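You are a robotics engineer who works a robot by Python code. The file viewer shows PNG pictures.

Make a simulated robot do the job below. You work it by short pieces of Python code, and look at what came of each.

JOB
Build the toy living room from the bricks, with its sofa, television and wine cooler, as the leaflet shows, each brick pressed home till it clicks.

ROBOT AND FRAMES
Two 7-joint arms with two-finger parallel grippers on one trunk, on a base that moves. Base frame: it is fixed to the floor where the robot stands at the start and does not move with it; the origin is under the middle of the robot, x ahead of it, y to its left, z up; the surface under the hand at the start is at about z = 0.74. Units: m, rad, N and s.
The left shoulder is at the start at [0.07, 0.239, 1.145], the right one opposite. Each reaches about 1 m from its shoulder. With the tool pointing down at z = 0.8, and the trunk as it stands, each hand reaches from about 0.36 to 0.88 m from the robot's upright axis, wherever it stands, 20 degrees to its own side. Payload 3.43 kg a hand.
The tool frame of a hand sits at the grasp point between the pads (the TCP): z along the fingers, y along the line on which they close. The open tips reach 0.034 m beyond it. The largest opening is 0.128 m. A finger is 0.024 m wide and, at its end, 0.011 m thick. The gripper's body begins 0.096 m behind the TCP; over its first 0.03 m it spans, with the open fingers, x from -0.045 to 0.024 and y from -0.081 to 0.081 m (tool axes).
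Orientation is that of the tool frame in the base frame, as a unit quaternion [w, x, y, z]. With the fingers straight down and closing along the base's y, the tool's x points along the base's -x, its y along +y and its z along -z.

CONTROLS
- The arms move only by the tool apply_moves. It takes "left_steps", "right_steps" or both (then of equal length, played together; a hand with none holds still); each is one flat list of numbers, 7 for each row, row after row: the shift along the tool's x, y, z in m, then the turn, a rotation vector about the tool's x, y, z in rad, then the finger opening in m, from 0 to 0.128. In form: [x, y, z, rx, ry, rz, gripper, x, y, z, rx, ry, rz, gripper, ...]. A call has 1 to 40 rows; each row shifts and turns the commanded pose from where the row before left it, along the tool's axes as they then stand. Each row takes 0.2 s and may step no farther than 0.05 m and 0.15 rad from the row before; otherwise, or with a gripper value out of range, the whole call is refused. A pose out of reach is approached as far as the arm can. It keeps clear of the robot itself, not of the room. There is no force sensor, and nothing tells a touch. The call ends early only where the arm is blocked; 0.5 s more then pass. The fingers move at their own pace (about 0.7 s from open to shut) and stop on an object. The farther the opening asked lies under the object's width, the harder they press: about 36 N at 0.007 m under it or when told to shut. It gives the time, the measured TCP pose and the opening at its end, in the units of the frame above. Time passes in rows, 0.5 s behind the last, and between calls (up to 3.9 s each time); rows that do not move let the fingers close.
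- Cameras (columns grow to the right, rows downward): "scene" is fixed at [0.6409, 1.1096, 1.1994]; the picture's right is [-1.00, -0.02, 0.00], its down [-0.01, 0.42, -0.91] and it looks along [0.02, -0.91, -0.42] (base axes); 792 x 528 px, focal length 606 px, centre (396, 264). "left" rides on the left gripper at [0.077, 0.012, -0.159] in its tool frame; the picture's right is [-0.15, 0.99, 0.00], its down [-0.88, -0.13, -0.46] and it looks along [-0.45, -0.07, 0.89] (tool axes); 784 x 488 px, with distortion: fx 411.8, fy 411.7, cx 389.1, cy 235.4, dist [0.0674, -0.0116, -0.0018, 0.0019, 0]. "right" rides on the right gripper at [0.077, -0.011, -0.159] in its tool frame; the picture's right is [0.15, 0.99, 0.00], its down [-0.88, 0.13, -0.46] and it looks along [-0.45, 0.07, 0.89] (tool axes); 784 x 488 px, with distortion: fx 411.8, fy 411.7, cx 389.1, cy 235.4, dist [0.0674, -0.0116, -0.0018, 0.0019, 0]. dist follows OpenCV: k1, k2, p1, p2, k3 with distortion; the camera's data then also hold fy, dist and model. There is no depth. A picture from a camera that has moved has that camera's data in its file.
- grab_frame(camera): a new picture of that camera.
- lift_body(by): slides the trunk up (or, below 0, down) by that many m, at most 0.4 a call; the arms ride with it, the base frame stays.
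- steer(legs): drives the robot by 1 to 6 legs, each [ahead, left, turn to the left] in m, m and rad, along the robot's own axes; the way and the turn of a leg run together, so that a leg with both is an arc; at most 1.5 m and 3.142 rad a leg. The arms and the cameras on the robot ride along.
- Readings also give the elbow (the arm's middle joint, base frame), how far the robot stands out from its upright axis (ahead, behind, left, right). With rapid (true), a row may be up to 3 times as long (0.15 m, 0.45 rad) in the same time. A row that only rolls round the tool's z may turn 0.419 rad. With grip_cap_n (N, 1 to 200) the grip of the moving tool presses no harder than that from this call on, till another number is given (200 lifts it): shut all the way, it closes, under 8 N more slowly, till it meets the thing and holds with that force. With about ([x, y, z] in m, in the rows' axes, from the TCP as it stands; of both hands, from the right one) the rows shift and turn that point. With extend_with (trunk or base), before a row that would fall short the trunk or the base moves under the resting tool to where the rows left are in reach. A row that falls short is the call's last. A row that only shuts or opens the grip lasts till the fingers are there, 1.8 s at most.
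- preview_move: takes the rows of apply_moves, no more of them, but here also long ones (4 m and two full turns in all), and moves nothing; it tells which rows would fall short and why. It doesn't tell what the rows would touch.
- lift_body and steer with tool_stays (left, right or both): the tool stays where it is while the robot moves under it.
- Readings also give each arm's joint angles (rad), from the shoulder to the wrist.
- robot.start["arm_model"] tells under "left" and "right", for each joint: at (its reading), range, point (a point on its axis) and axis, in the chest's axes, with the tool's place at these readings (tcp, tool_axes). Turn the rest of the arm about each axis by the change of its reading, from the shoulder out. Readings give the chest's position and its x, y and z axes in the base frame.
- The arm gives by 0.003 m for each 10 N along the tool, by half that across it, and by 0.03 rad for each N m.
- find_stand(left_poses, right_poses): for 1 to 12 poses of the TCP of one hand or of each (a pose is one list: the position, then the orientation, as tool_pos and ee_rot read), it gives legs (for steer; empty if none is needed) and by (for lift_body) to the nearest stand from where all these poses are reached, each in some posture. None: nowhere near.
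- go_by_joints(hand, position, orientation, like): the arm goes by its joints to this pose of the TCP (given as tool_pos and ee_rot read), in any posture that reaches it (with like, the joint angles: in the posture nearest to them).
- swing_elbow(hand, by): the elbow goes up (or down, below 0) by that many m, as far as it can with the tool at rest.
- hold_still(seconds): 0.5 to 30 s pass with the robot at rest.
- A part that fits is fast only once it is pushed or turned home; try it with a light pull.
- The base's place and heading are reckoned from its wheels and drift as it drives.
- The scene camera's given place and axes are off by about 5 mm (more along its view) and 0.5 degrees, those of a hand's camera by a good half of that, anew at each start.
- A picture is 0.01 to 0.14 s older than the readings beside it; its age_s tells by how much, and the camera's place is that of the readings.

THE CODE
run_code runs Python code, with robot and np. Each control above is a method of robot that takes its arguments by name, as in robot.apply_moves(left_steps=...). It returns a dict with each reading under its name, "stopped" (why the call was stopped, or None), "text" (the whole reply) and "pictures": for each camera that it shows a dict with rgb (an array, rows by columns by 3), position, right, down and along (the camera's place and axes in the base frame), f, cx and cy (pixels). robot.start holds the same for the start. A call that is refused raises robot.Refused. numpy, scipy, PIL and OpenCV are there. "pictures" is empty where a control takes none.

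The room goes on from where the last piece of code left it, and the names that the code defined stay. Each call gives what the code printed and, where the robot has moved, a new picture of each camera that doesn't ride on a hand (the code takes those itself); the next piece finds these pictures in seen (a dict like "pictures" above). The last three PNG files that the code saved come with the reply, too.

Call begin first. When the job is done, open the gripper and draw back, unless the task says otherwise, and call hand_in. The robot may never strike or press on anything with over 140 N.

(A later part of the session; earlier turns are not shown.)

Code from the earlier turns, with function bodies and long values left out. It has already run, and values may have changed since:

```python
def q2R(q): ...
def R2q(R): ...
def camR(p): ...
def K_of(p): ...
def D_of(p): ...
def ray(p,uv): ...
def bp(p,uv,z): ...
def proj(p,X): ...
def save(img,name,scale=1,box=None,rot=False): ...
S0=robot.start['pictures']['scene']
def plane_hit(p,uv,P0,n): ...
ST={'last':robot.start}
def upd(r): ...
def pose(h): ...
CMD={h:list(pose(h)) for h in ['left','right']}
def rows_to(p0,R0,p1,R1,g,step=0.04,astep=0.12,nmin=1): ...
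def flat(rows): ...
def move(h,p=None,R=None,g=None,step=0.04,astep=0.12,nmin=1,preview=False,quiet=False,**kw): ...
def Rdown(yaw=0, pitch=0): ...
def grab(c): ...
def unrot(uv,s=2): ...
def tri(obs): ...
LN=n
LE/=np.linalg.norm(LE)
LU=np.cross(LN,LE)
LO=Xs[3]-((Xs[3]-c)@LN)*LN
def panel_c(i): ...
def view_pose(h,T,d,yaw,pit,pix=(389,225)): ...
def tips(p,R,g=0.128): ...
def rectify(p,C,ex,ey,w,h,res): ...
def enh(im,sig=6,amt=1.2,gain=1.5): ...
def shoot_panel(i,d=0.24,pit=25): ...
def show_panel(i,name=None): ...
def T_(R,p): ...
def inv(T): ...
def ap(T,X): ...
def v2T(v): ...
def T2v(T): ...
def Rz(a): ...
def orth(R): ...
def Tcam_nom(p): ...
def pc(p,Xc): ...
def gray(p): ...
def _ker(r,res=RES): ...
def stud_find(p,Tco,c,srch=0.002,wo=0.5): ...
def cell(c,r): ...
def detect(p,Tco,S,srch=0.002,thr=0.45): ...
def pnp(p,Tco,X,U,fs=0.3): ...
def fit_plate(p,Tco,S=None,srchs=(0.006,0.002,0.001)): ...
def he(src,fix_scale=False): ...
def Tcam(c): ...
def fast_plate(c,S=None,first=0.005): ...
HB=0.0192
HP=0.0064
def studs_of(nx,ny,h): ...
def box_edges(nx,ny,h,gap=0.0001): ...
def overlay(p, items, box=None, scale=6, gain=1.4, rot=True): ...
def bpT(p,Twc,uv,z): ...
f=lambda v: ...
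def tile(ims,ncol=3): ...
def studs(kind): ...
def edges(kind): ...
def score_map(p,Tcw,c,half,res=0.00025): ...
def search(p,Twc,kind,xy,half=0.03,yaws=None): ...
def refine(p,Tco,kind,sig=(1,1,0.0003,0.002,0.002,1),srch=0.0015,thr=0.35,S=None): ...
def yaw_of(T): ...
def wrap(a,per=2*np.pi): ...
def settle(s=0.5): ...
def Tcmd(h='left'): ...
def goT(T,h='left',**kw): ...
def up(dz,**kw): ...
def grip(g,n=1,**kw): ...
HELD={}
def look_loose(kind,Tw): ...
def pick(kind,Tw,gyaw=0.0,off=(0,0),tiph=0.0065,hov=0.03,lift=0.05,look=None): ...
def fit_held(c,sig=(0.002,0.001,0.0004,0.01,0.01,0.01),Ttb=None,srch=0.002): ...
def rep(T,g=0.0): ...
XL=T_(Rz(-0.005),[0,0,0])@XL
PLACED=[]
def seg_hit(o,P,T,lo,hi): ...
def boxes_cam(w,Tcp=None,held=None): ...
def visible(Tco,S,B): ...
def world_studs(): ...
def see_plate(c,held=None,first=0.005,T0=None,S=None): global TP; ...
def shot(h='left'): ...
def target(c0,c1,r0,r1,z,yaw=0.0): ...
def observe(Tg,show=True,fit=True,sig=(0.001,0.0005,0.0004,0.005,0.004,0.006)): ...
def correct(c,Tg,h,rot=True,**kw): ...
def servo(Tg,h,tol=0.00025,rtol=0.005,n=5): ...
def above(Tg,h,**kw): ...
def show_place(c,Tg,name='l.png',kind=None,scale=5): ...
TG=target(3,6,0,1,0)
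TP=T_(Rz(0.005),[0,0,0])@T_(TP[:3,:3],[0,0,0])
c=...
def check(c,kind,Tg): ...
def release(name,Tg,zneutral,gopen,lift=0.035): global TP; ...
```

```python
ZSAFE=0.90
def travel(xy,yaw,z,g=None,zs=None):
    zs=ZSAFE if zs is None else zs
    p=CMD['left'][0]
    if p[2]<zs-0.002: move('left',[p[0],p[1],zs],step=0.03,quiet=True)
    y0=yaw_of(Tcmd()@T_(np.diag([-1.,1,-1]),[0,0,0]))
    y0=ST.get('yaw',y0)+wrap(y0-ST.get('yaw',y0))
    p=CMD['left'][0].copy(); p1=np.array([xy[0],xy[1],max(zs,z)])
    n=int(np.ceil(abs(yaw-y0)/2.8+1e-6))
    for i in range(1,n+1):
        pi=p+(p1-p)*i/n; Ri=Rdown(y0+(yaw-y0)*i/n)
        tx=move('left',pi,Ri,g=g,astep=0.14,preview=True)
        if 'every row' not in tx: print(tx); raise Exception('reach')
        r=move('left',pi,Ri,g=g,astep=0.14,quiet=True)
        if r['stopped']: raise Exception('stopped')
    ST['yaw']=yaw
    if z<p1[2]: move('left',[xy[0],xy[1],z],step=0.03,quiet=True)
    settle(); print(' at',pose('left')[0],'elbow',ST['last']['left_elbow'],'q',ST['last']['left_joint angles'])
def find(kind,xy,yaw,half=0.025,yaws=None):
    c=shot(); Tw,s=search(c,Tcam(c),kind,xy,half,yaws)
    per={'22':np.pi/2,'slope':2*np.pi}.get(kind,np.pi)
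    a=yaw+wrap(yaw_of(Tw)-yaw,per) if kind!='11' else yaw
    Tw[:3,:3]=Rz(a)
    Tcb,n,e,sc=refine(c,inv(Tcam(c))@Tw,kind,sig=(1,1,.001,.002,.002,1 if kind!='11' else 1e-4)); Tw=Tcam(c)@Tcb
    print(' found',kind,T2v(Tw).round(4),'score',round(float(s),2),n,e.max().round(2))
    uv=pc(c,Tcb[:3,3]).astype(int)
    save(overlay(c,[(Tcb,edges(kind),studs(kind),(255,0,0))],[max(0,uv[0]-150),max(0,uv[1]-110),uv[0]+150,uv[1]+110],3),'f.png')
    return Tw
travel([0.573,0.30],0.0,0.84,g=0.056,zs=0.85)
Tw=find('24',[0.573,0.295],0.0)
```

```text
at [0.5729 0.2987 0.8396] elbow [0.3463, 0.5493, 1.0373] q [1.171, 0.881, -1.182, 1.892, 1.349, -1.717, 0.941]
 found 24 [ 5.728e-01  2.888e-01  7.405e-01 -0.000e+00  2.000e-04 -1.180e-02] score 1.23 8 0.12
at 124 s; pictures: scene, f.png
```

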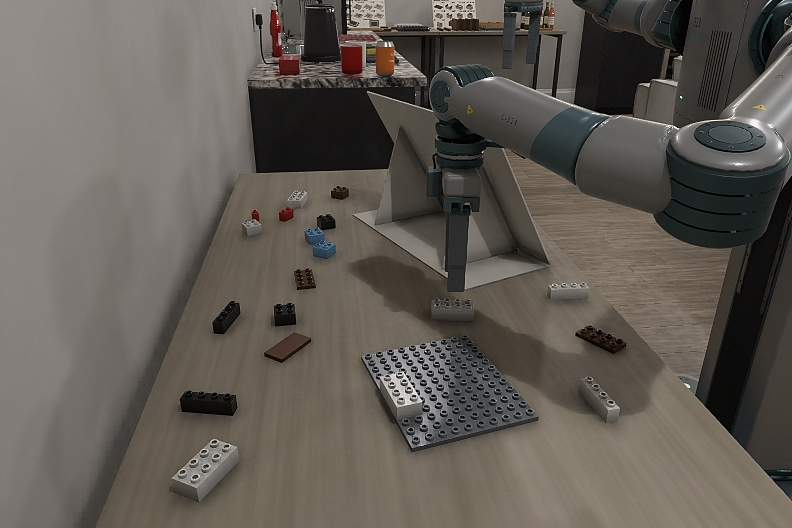

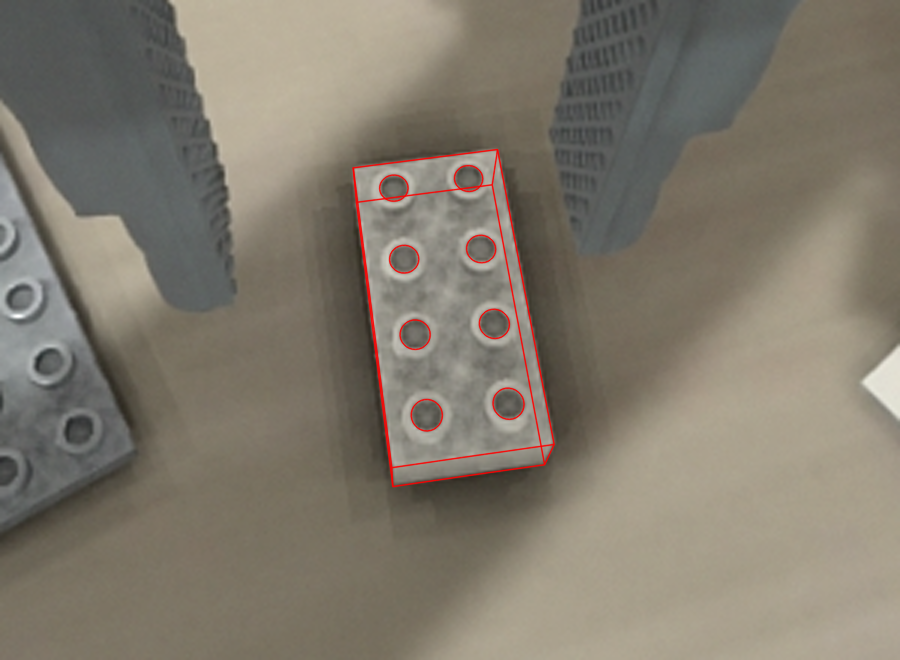

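```python
np.set_printoptions(suppress=True,linewidth=160)
def after_pick():
    ims=[]
    for k in ('c0','c1'):
        Tcb,n,e,sc=fit_held(HELD[k],sig=(0.002,0.0005,0.0004,0.005,0.004,0.008)); print(' held',rep(XL@Tcb,HELD['gyaw']),n,e.round(2),sc.round(2))
        ims.append(overlay(HELD[k],[(Tcb,edges(HELD['kind']),studs(HELD['kind']),(255,0,0))],scale=4))
    HELD['Ttb']=XL@Tcb; save(tile(ims),'h.png')
def hover(Tg,off=(0,0),hs=(0.03,),zs=None,h0=0.055,hf=0.007):
    Tt=TP@Tg@T_(np.eye(3),[0,0,h0])@inv(HELD['Ttb'])
    yaw=wrap(yaw_of(Tt)-np.pi); 
    if yaw>2.4: yaw-=2*np.pi
    travel(Tt[:2,3],yaw,Tt[2,3],zs=zs)
    To=T_(np.eye(3),[off[0],off[1],0])@Tg
    c,E=observe(To)
    for h in hs:
        correct(c,To,h,step=0.012); c,E=observe(To)
        if np.hypot(*E[:2,3])>0.0008: correct(c,To,h,step=0.012); c,E=observe(To)
    correct(c,To,hf,step=0.006)
    c,E=servo(Tg,hf,tol=0.0004)
    show_place(c,Tg); return c,E
def press(Tg,maxover=0.018,extra=0.0015):
    c=ST['c']; E=inv(Tg)@inv(c['Tcp'])@c['Tcb']
    z0=CMD['left'][0][2]-E[2,3]; ST['z0']=z0
    for dz in [0.002,-0.002]+list(np.arange(-0.005,-maxover-1e-4,-0.002)):
        p=CMD['left'][0].copy(); p[2]=z0+dz; move('left',p,step=0.002,quiet=True); settle()
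        c,E=observe(Tg)
        if E[2,3]<0.0005 and dz<0:
            if extra: up(-extra,quiet=True); settle(); c,E=observe(Tg)
            show_place(c,Tg); return True
        if (np.hypot(*E[:2,3])>0.0009 and dz<0) or (dz<-0.004 and E[2,3]>0.0042): print('misaligned'); break
    show_place(c,Tg); return False
pick('24',Tw); after_pick()
TG=target(7,10,0,1,0)
c,E=hover(TG,off=(0.0015,0),zs=0.85)
```

```text
tool in brick [-0.   9.9 65.7] yaw 0.0099 8 0.11
 tool in brick [-0.6 -0.3 29.8] yaw -0.0007 8 0.13
 tool in brick [ 0.1  0.8 11.1] yaw 0.0014 8 0.12
 tool in brick [-0.2 -0.2  7. ] 8
 width 0.0305 0.0305
 held (array([ 0.33, -0.14, 39.93]), array([-0.5, -4. ,  1. ])) 8 [0.12 0.22 0.15 0.16 0.26 0.11 0.05 0.05] [0.89 0.91 0.95 0.94 0.92 0.93 0.93 0.9 ]
 held (array([ 0.28, -0.2 , 40.04]), array([ 0.3, -3.7,  1.6])) 8 [0.1  0.31 0.19 0.28 0.21 0.1  0.04 0.05] [0.9  0.91 0.96 0.9  0.96 0.93 0.99 0.97]
 at [0.6703 0.4525 0.8418] elbow [0.3453, 0.5573, 1.0648] q [1.255, 0.909, -1.206, 1.367, 1.356, -1.637, -0.785]
 brick-target mm [-1.88 -0.52 55.43] mrad [ 2.9 -4.9  3.4] | studs 8 0.2 plate 66 0.1 | in tool [ 0.19 -0.27 40.04] cmdz 0.8419
 brick-target mm [-0.12  0.05 29.8 ] mrad [2.8 2.7 2.8] | studs 8 0.21 plate 65 0.12 | in tool [ 0.21 -0.27 40.02] cmdz 0.8165
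 brick-target mm [ 2.09 -0.95  6.78] mrad [-2.2 -2.  -2.7] | studs 8 0.18 plate 64 0.11 | in tool [ 0.2  -0.27 40.03] cmdz 0.7937
 brick-target mm [-0.07  0.87  7.05] mrad [-2.1 -2.1 -2.8] | studs 8 0.2 plate 66 0.11 | in tool [ 0.19 -0.28 40.03] cmdz 0.7939
 brick-target mm [-0.24 -0.32  7.06] mrad [-2.2 -2.1 -2.6] | studs 8 0.17 plate 65 0.11 | in tool [ 0.19 -0.27 40.04] cmdz 0.7939
 brick-target mm [-0.17 -0.29  7.12] mrad [-1.9 -1.8 -2.7] | studs 8 0.18 plate 65 0.1 | in tool [ 0.2  -0.27 40.02] cmdz 0.7938
at 141 s; pictures: scene, h.png, l.png
```

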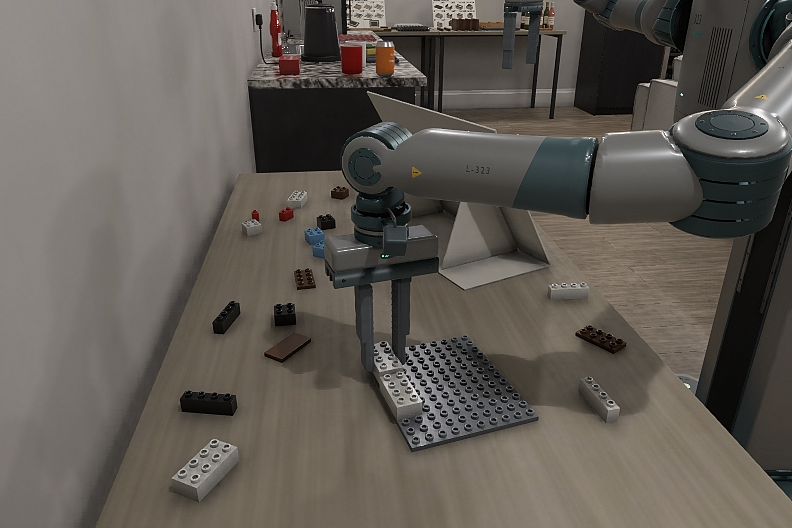

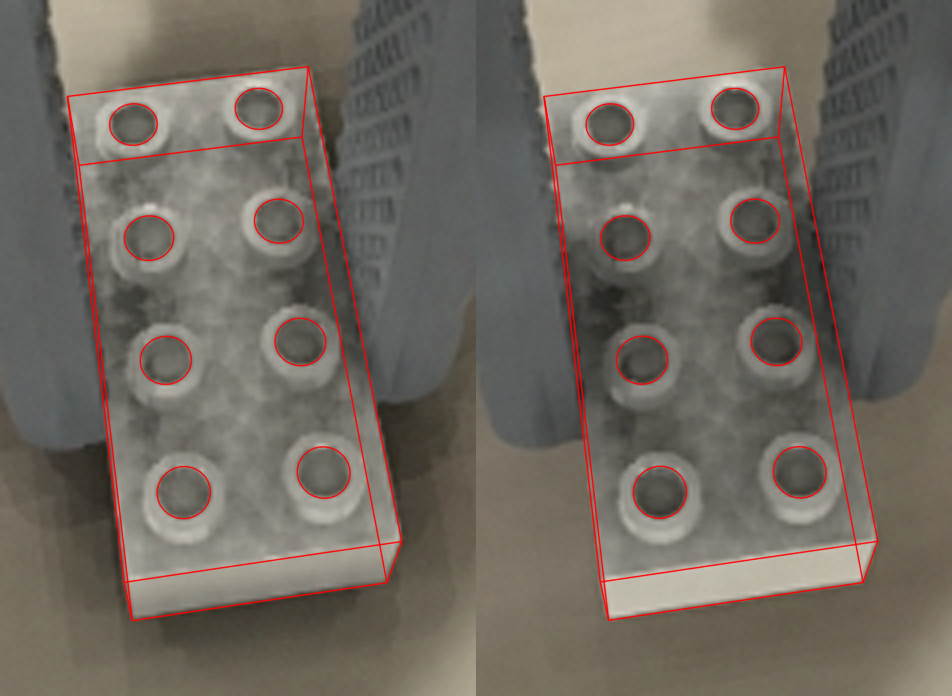

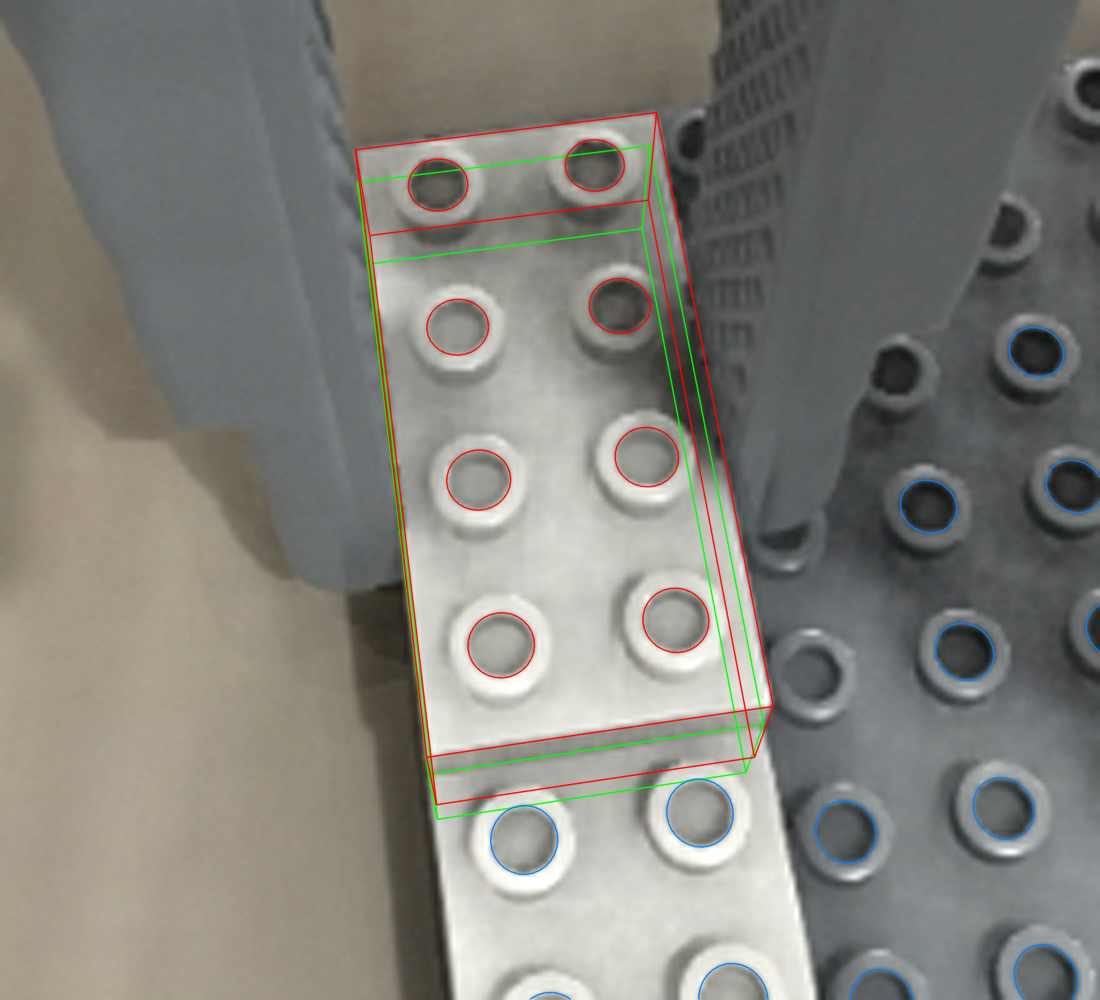

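```python
ok=press(TG)
if ok: release('cab2',TG,ST['z0']-0.001,0.044)
```

```text
brick-target mm [ 0.02 -0.06  3.69] mrad [-0.9 -1.2 -0.7] | studs 8 0.19 plate 66 0.1 | in tool [ 0.21 -0.27 40.01] cmdz 0.7887
 brick-target mm [ 0.03 -0.05  3.41] mrad [ 0.7 -0.8 -0.4] | studs 8 0.16 plate 66 0.1 | in tool [ 0.2  -0.27 40.04] cmdz 0.7847
 brick-target mm [ 0.04 -0.05  3.24] mrad [ 0.7 -0.6 -0.3] | studs 8 0.18 plate 66 0.1 | in tool [ 0.19 -0.28 40.04] cmdz 0.7817
 brick-target mm [ 0.03 -0.05  3.08] mrad [ 1.1  0.2 -0.2] | studs 8 0.15 plate 65 0.1 | in tool [ 0.21 -0.27 40.01] cmdz 0.7797
 brick-target mm [ 0.02 -0.03  0.39] mrad [-0.6 -0.  -0.3] | studs 8 0.19 plate 65 0.1 | in tool [ 0.2  -0.28 40.01] cmdz 0.7777
 brick-target mm [ 0.03 -0.04  0.34] mrad [-0.3 -1.  -0.3] | studs 8 0.19 plate 65 0.1 | in tool [ 0.2  -0.28 40.02] cmdz 0.7762
 plate (76, 0.11) [ 0.5943  0.474   0.7478  0.0036  0.0006 -1.2073]
 check: height if on grid 0.12 mm (resid 0.13 px, 8 studs); free fit [-0.15  0.01  0.26] [1.  4.4 0.1]
at 151 s; pictures: scene, l.png
```

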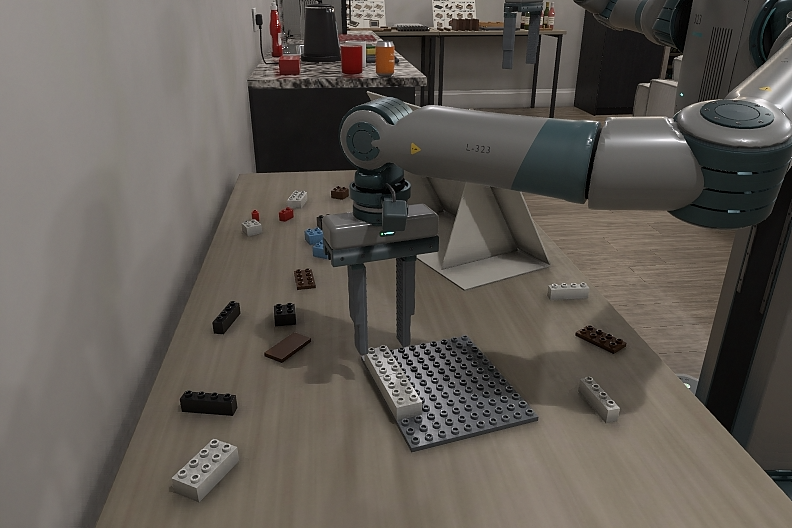

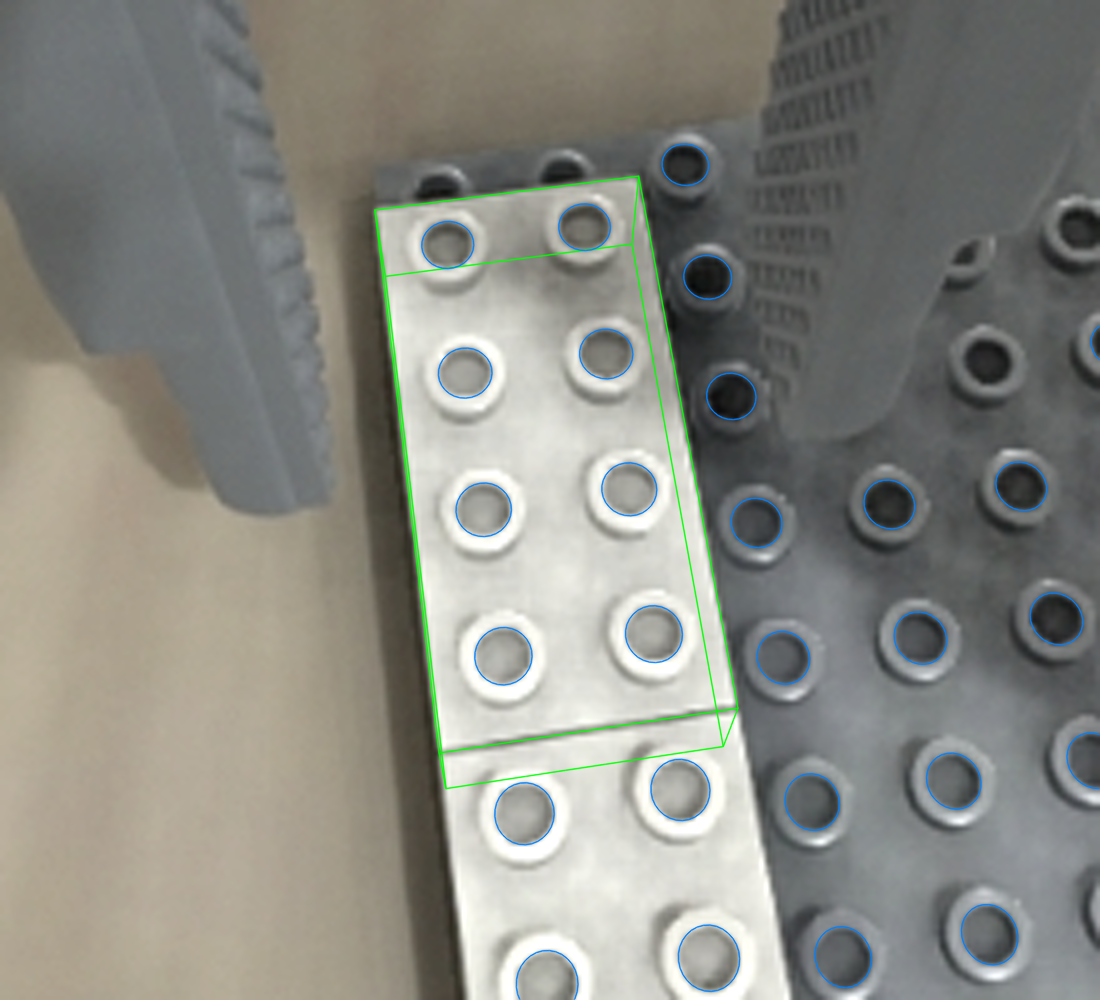

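```python
def sc_dir(a,b,z):
    P=bp(S0,[a,b],z); d=P[1]-P[0]; return P.mean(0).round(3),round(float(np.arctan2(d[1],d[0])),2)
def s25(u,v): return (150+u/2.5,80+v/2.5)
print('pl2',sc_dir(s25(1175,663),s25(1080,625),0.748))
print('pl1',sc_dir(s25(384,476),s25(390,510),0.748))
print('k14a',sc_dir(s25(210,557),s25(172,597),0.76))
print('k14b',sc_dir(s25(200,792),s25(95,784),0.76))
print('w14a',sc_dir(s25(1082,512),s25(1010,514),0.76))
print('w14b',sc_dir(s25(1097,748),s25(1152,807),0.76))
print('w24a',sc_dir(s25(176,912),s25(97,988),0.76))
print('tile',sc_dir(s25(382,640),s25(308,692),0.746))
travel([0.385,0.37],0.6,0.84,g=0.056,zs=0.86)
Tw=find('p24',[0.368,0.36],0.6)
```

```text
pl2 (array([0.37 , 0.381, 0.748]), -0.75)
pl1 (array([0.813, 0.199, 0.748]), 1.8)
k14a (array([0.906, 0.337, 0.76 ]), 1.38)
k14b (array([0.872, 0.537, 0.76 ]), -0.1)
w14a (array([0.384, 0.244, 0.76 ]), 0.08)
w14b (array([0.412, 0.519, 0.76 ]), 1.85)
w24a (array([0.844, 0.641, 0.76 ]), 1.16)
tile (array([0.803, 0.408, 0.746]), 1.04)
 at [0.384  0.3693 0.8388] elbow [0.1892, 0.6469, 1.0784] q [1.011, 1.321, -1.159, 2.414, 1.382, -1.587, 1.665]
 found p24 [ 0.3633  0.357   0.7402  0.     -0.0001 -0.8568] score 1.19 8 0.07
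at 157 s; pictures: scene, f.png
```

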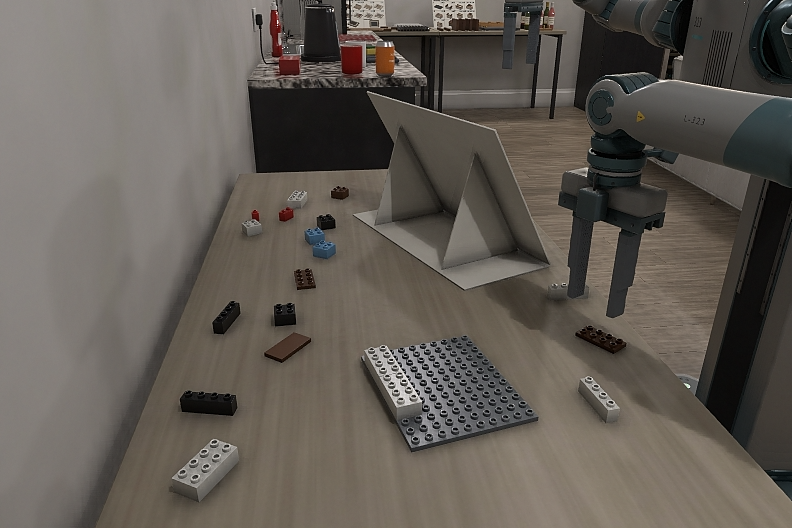

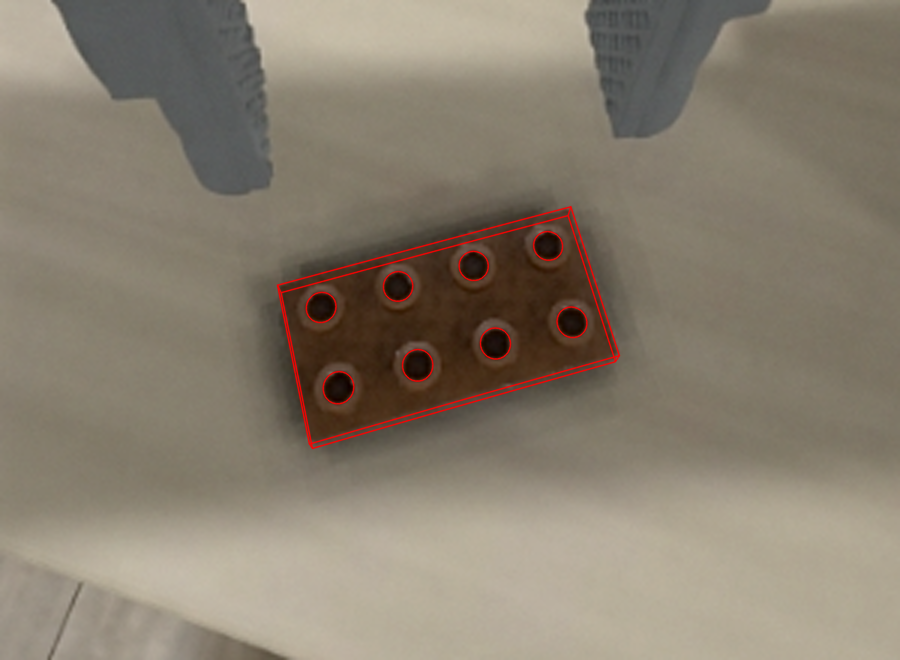

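```python
travel(Tw[:2,3],yaw_of(Tw),0.83,zs=0.83)
print(move('left',[*Tw[:2,3],0.774],preview=True))
pick('p24',Tw,tiph=0.0007,hov=0.02); after_pick()
```

```text
at [0.3615 0.3556 0.8296] elbow [0.19, 0.6471, 1.0803] q [0.979, 1.318, -1.203, 2.478, 1.319, -1.562, 0.281]
every row is in reach
 tool in brick [-0.3 -1.1 55.8] yaw 0.0034 8 0.09
 tool in brick [ 0.3  0.4 20.6] yaw -0.0058 8 0.08
 tool in brick [0.3 0.1 4.6] yaw 0.0024 8 0.13
 tool in brick [ 0.  -0.1  1.1] 8
 width 0.0305 0.0305
 held (array([ 0.06, -0.24, 34.28]), array([-0.9, -2.7,  3.1])) 8 [0.09 0.1  0.08 0.26 0.18 0.16 0.09 0.1 ] [0.95 0.96 0.89 0.96 1.   1.02 0.93 0.94]
 held (array([ 0.05, -0.21, 34.3 ]), array([-0.5, -2.5,  3.8])) 8 [0.13 0.11 0.15 0.44 0.21 0.15 0.07 0.12] [0.87 0.87 0.8  0.89 0.98 1.02 0.92 0.93]
at 168 s; pictures: scene, h.png
```

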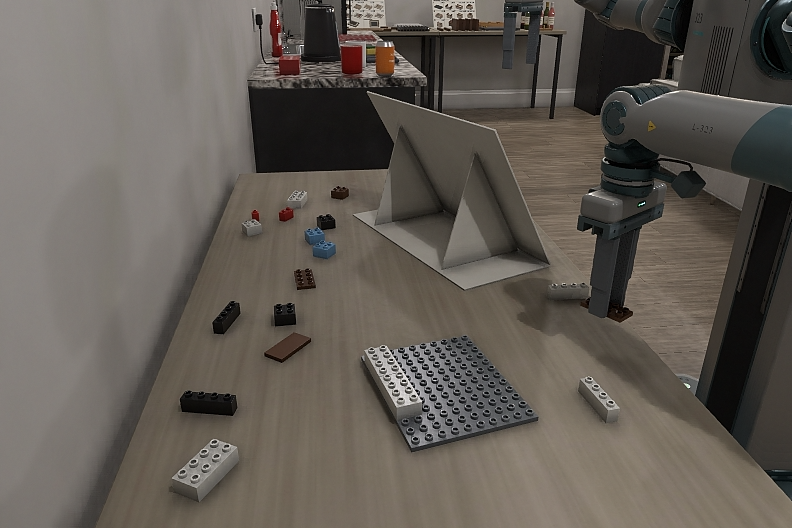

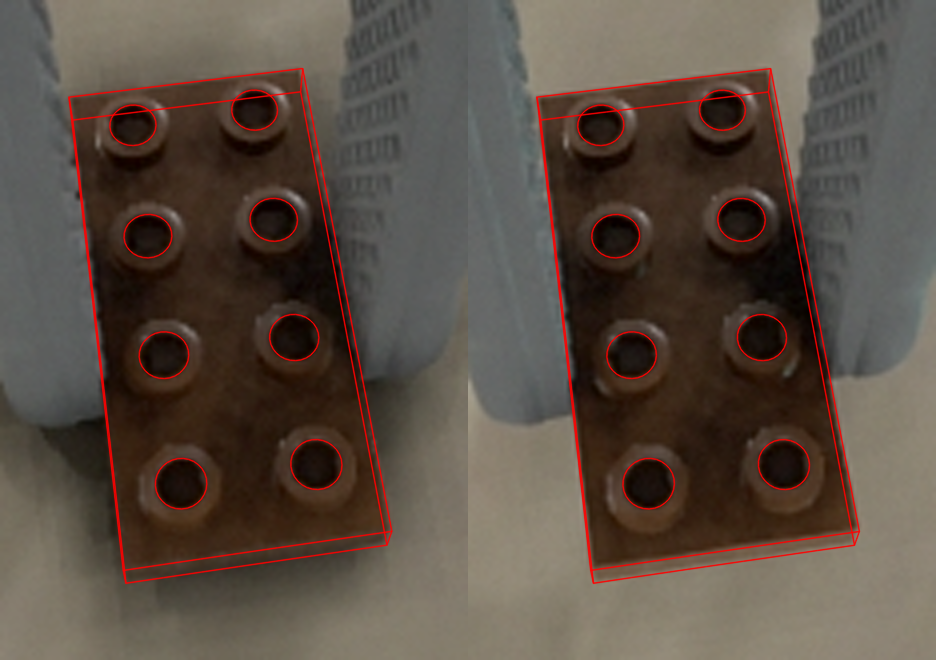

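```python
TG=target(3,6,0,1,HB)
c,E=hover(TG,hs=(0.018,),zs=0.85,h0=0.045)
if np.hypot(*E[:2,3])<0.0005:
    ok=press(TG)
    if ok: release('top1',TG,ST['z0']-0.001,0.044)
```

```text
at [0.6468 0.5113 0.846 ] elbow [0.3191, 0.581, 1.0691] q [1.192, 0.997, -1.126, 1.361, 1.342, -1.646, -0.885]
 brick-target mm [ 0.18 -1.79 46.43] mrad [-0.9  2.4  8. ] | studs 8 0.2 plate 71 0.09 | in tool [ 0.07 -0.3  34.26] cmdz 0.8454
 brick-target mm [-0.56  0.78 17.83] mrad [3.9 0.7 0.2] | studs 8 0.17 plate 68 0.09 | in tool [ 0.07 -0.29 34.26] cmdz 0.8169
 brick-target mm [ 0.2  -0.81 18.06] mrad [-8.2 -3.7  0.3] | studs 8 0.19 plate 67 0.09 | in tool [ 0.07 -0.3  34.26] cmdz 0.8171
 brick-target mm [ 0.09 -0.03  7.01] mrad [2.5 2.4 0.7] | studs 8 0.19 plate 65 0.09 | in tool [ 0.08 -0.29 34.24] cmdz 0.8061
 brick-target mm [ 0.07 -0.01  3.3 ] mrad [3.7 1.  0.5] | studs 8 0.18 plate 63 0.09 | in tool [ 0.07 -0.29 34.22] cmdz 0.801
 brick-target mm [ 0.09 -0.    2.99] mrad [6.2 1.3 0.7] | studs 8 0.18 plate 63 0.1 | in tool [ 0.07 -0.3  34.25] cmdz 0.797
 brick-target mm [0.1  0.01 2.75] mrad [5.7 1.5 0.7] | studs 8 0.17 plate 63 0.09 | in tool [ 0.06 -0.29 34.25] cmdz 0.794
 brick-target mm [0.1  0.02 2.57] mrad [6.7 2.3 0.7] | studs 8 0.18 plate 64 0.1 | in tool [ 0.06 -0.29 34.25] cmdz 0.792
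 brick-target mm [0.08 0.02 0.01] mrad [5.1 2.3 0.4] | studs 8 0.17 plate 65 0.09 | in tool [ 0.07 -0.29 34.22] cmdz 0.79
 brick-target mm [ 0.09  0.01 -0.03] mrad [5.5 1.4 0.4] | studs 8 0.2 plate 65 0.09 | in tool [ 0.06 -0.3  34.25] cmdz 0.7885
 plate (85, 0.1) [ 0.5939  0.4738  0.7473  0.      0.0001 -1.2057]
 check: height if on grid 0.06 mm (resid 0.14 px, 8 studs); free fit [-0.1   0.02  0.17] [1.9 7.  0. ]
at 187 s; pictures: scene, l.png
```

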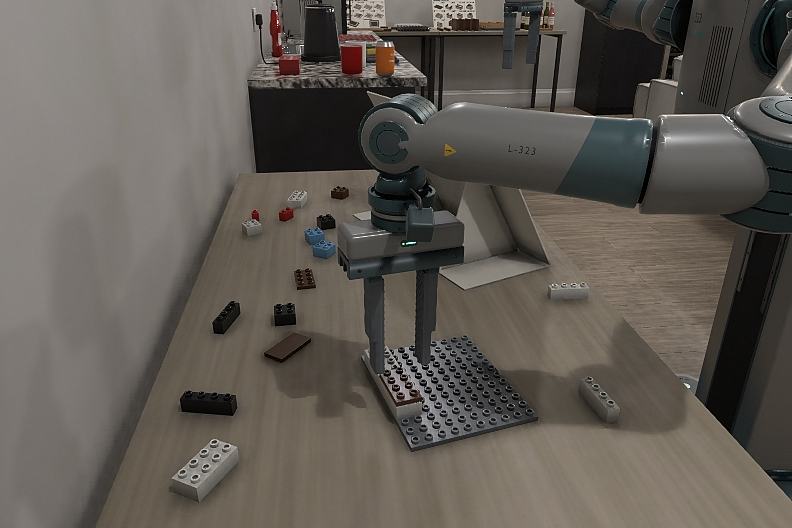

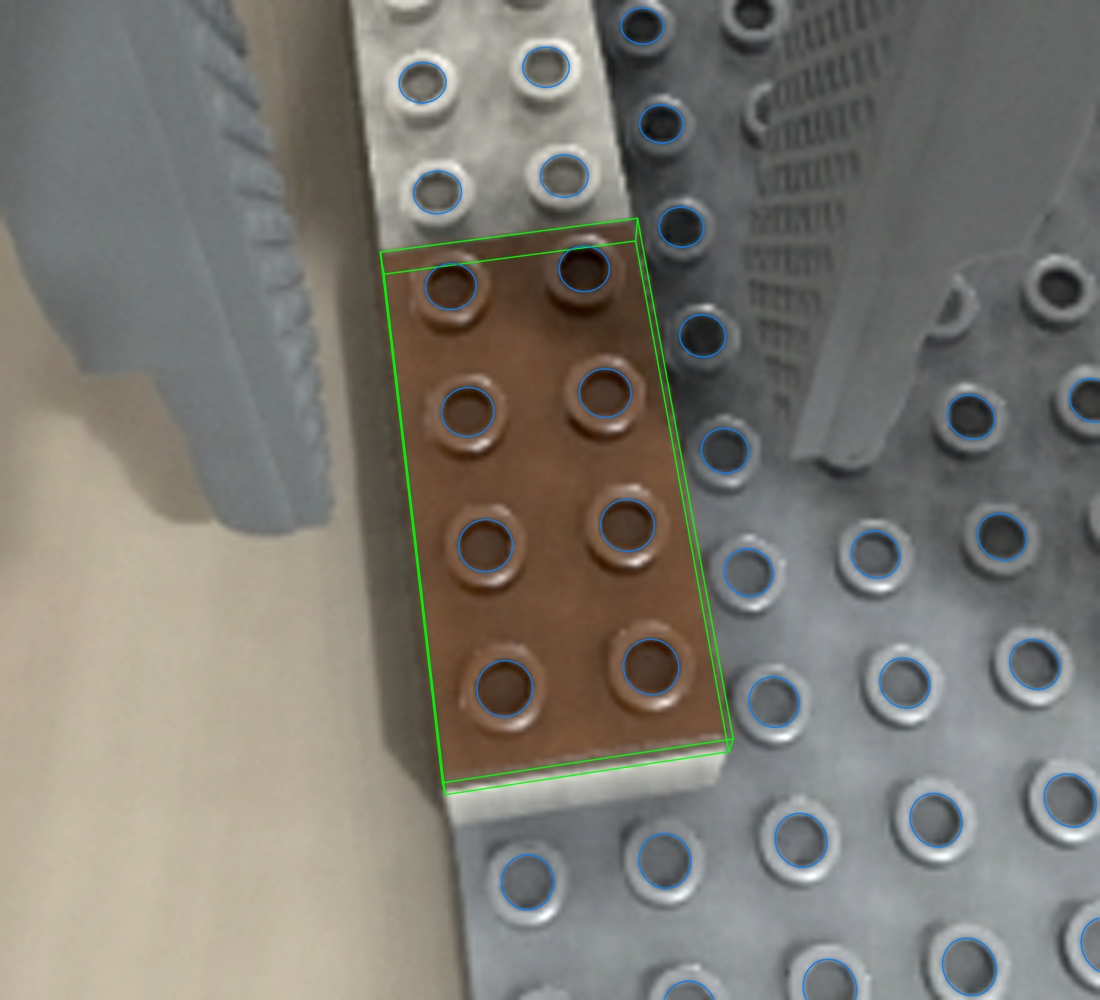

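```python
def resync():
    for h in ('left','right'): CMD[h]=list(pose(h))
travel([0.45,0.52],-0.6,0.93,zs=0.93)
r=upd(robot.lift_body(by=0.22)); resync(); print(r['stopped'],r['left_tool_pos'],r['chest position'])
r=upd(robot.steer(legs=[[0.16,-0.08,0]])); resync(); print(r['text'])
```

```text
at [0.4492 0.5183 0.9313] elbow [0.1427, 0.6647, 1.132] q [1.164, 1.466, -1.061, 2.023, 1.574, -1.682, -0.054]
None [0.4475, 0.5184, 1.1496] [0.0031, 0.0011, 1.3629]
t: 197.0
left_tool_pos: [0.6045, 0.4394, 1.1509]
left_ee_rot: [0.0, 0.293, 0.956, 0.002]
left_gripper_width: 0.0444
left_joint angles: [1.243, 1.471, -1.147, 2.023, 1.58, -1.672, -0.052]
left_elbow: [0.2973, 0.5815, 1.3543]
right_tool_pos: [0.5174, -0.6013, 1.2705]
right_ee_rot: [0.001, 0.295, 0.956, 0.001]
right_gripper_width: 0.1279
right_joint angles: [1.728, 1.613, -1.274, 2.155, -1.316, 1.944, -1.953]
right_elbow: [0.2382, -0.7478, 1.3764]
trunk travel left (down, up): [-0.844, 0.096]
robot x, y, heading: [0.1566, -0.0826, 0.003]
stands out: [0.504, 0.299, 0.737, 0.741]
chest position: [0.1581, -0.0791, 1.3634]
chest axes: [[1.0, 0.0019, -0.0013], [-0.0019, 1.0, -0.0002], [0.0013, 0.0002, 1.0]]
at 197 s; pictures: scene
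```

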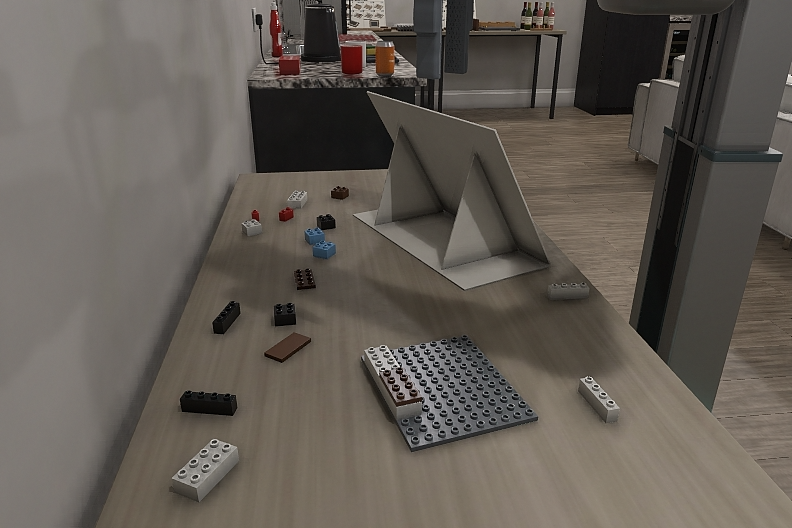

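```python
move('left',[0.52,0.46,1.12],quiet=True)
r=upd(robot.steer(legs=[[0.14,0,0]])); resync(); print(r['stopped'],r['robot x, y, heading'],r['left_tool_pos'],r['left_elbow'])
def relocate(z=0.88,xy=None,yaw=None):
    global TP
    yaw=yaw_of(TP) if yaw is None else yaw
    if xy is None: xy=ap(TP,[0.01,0,0])[:2]
    travel(xy,yaw,z,g=0.09,zs=max(z,CMD['left'][0][2]) if 0 else z)
    c=shot(); r=see_plate(c,first=0.0075); Tn=Tcam(c)@c['Tcp']; print(r[1:],'old',T2v(TP).round(4),'new',T2v(Tn).round(4))
    TP=T_(Rz(yaw_of(Tn)),Tn[:3,3])
    items=[(c['Tcp'],box_edges(12,10,-HP),c['X'],(0,128,255))]+[(c['Tcp']@T,edges(k),[],(0,255,0)) for nm,k,T in PLACED]
    save(overlay(c,items,[190,0,590,330],3),'l.png'); ST['c']=c
relocate()
```

```text
None [0.2954, -0.08, 0.006] [0.654, 0.4611, 1.1199] [0.3433, 0.5903, 1.385]
 at [0.5998 0.4657 0.8786] elbow [0.3823, 0.5893, 1.3449] q [0.756, 1.581, -1.564, 2.058, 1.126, -0.878, -0.567]
(92, 0.1) old [ 0.5947  0.4741  0.7469 -0.0009 -0.0002 -1.2012] new [ 0.5894  0.4766  0.7459  0.0003  0.0015 -1.2034]
at 203 s; pictures: scene, l.png
```

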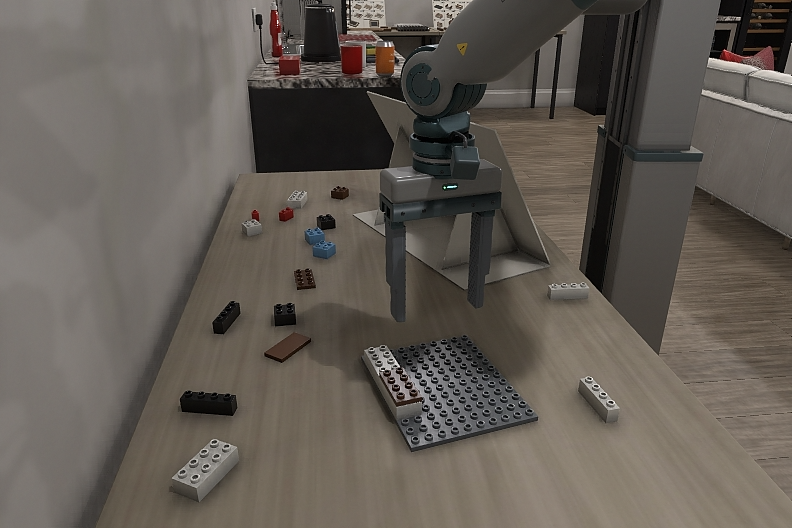

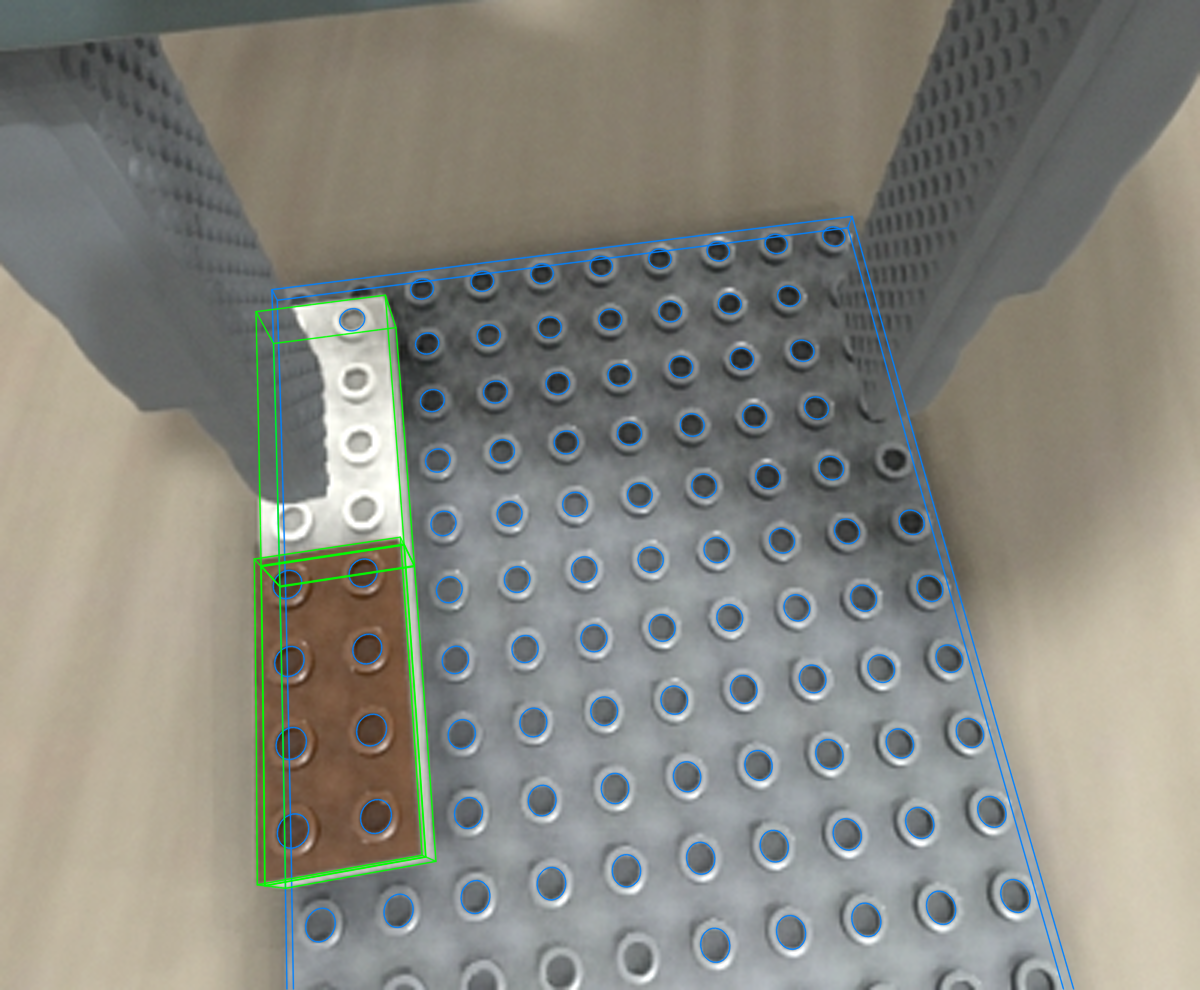

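```python
DRIFT=np.array([-0.0053,0.0025,0])
def leaf_pts():
    P=[LO+LE*a+LU*b for a in np.linspace(-0.215,0.212,30) for b in np.linspace(-0.1,0.21,16)]
    # rear props
    back=-np.array([LN[0],LN[1],0]); back/=np.linalg.norm(back)
    for a in (-0.14,0.14):
        top=LO+LE*a+LU*0.14; foot=LO+LE*a+LU*-0.1+back*0.185
        P+=list(np.linspace(top,foot,12))
    return np.array(P)+DRIFT
def segd(P,a,b):
    t=np.clip((P-a)@(b-a)/((b-a)@(b-a)),0,1); return np.linalg.norm(P-(a+t[:,None]*(b-a)),axis=1).min()
def shoulder():
    r=ST['last']; return np.array(r['chest position'])+np.array(r['chest axes']).T@np.array([0.0651,0.2379,0.001])
def elbow_for(W,E0):
    S=shoulder(); a,b=0.43,0.337; d=np.linalg.norm(W-S); u=(W-S)/d; d=min(d,a+b-1e-4)
    x=(a*a-b*b+d*d)/(2*d); h=np.sqrt(max(a*a-x*x,0)); v=E0-S; v-=u*(v@u); v/=np.linalg.norm(v)
    return S+u*x+v*h
def clear(p=None,R=None,E=None):
    if p is None: p,R=pose('left'); E=np.array(ST['last']['left_elbow'])
    p=np.array(p,float); W=p-R[:,2]*0.236
    if E is None: E=elbow_for(W,np.array(ST['last']['left_elbow']))
    L=leaf_pts(); Lt=(L-p)@R
    bx=np.linalg.norm(np.maximum(0,np.maximum([-0.05,-0.085,-0.16]-Lt,Lt-[0.03,0.085,-0.09])),axis=1).min()
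    d=dict(up=segd(L,shoulder(),E)-0.08,fore=segd(L,E,W)-0.065,wrist=segd(L,W,p-R[:,2]*0.12)-0.065,body=bx,cam=np.linalg.norm(Lt-[0.09,0.012,-0.17],axis=1).min()-0.045,fing=segd(L,p+R[:,2]*0.03,p-R[:,2]*0.1)-0.05)
    return {k:round(float(v),3) for k,v in d.items()},E.round(2)
print(clear())
for y in (-1.34,1.8): print(clear([0.81,0.175,0.774],Rdown(y)))
travel([0.80,0.2],-1.34,0.85,g=0.056,zs=0.88); print(clear())
Tw=find('p24',[0.81,0.175],-1.34)
```

```text
({'up': 0.297, 'fore': 0.247, 'wrist': 0.229, 'body': 0.204, 'cam': 0.331, 'fing': 0.246}, array([0.38, 0.59, 1.34]))
({'up': 0.178, 'fore': 0.187, 'wrist': 0.193, 'body': 0.18, 'cam': 0.259, 'fing': 0.193}, array([0.63, 0.42, 1.15]))
({'up': 0.178, 'fore': 0.187, 'wrist': 0.193, 'body': 0.185, 'cam': 0.184, 'fing': 0.193}, array([0.63, 0.42, 1.15]))
 at [0.8021 0.2004 0.8505] elbow [0.6174, 0.4645, 1.1924] q [0.977, 0.86, -1.529, 1.854, 1.079, -1.295, -0.291]
({'up': 0.212, 'fore': 0.211, 'wrist': 0.2, 'body': 0.169, 'cam': 0.259, 'fing': 0.203}, array([0.62, 0.46, 1.19]))
 found p24 [ 0.8147  0.1764  0.7408 -0.0001 -0.     -1.316 ] score 1.26 8 0.08
at 207 s; pictures: scene, f.png
```

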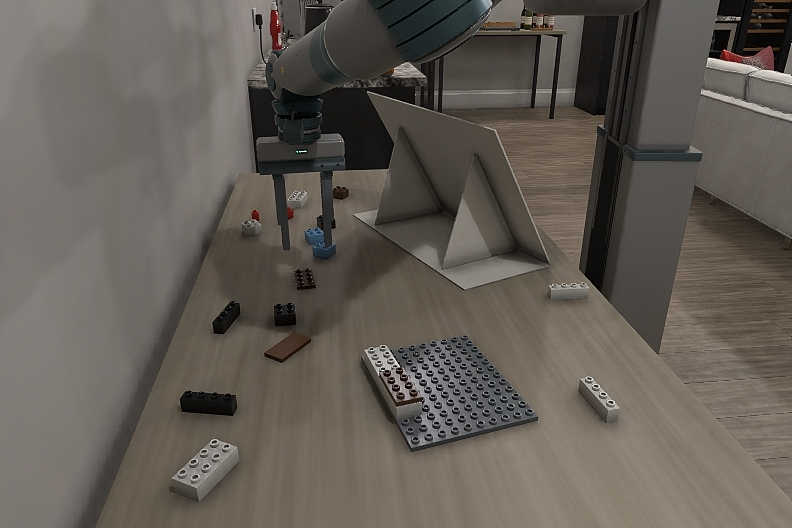

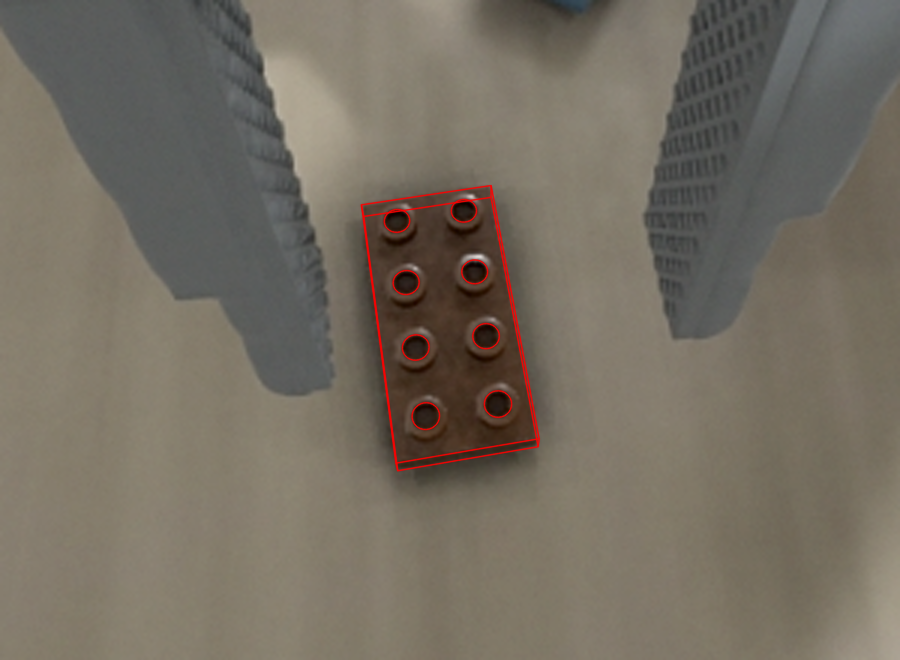

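```python
pick('p24',Tw,tiph=0.0007,hov=0.02); after_pick()
TG=target(7,10,0,1,HB)
c,E=hover(TG,off=(0.001,0),hs=(0.016,),zs=0.86,h0=0.045,hf=0.0055)
```

```text
tool in brick [-26.4  -6.1  76.4] yaw -0.0237 8 0.09
 tool in brick [-0.   0.5 19.1] yaw 0.0011 8 0.08
 tool in brick [0.3 0.1 4. ] yaw 0.0003 8 0.07
 tool in brick [-0.  -0.1  1.4] 8
 width 0.0305 0.0305
 held (array([-0.16, -0.21, 34.45]), array([ 0.2, -2. , -5.6])) 8 [0.23 0.06 0.21 0.14 0.09 0.09 0.03 0.06] [0.98 0.99 0.94 0.96 0.92 0.92 0.89 0.9 ]
 held (array([-0.17, -0.23, 34.49]), array([ 0.6, -1.5, -5.4])) 8 [0.32 0.07 0.19 0.21 0.08 0.06 0.04 0.1 ] [0.93 0.94 0.95 0.92 0.93 0.92 0.9  0.9 ]
 at [0.6671 0.4553 0.846 ] elbow [0.4335, 0.5789, 1.2904] q [0.792, 1.412, -1.536, 1.887, 1.166, -0.93, -0.604]
 brick-target mm [-1.63  1.11 44.42] mrad [-2.9  3.2 -3.1] | studs 8 0.32 plate 69 0.12 | in tool [-0.13 -0.25 34.41] cmdz 0.8446
 brick-target mm [ 0.43 -0.05 15.42] mrad [ 0.3 -9.3  5.6] | studs 8 0.29 plate 65 0.09 | in tool [-0.12 -0.26 34.36] cmdz 0.8162
 brick-target mm [1.38 0.62 5.28] mrad [ 1.6 -0.2 -3.4] | studs 8 0.28 plate 65 0.11 | in tool [-0.11 -0.25 34.34] cmdz 0.8063
 brick-target mm [-0.03 -0.21  5.58] mrad [ 2.2 -0.1 -3.4] | studs 8 0.25 plate 65 0.11 | in tool [-0.1  -0.25 34.34] cmdz 0.8065
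at 223 s; pictures: scene, h.png, l.png
```

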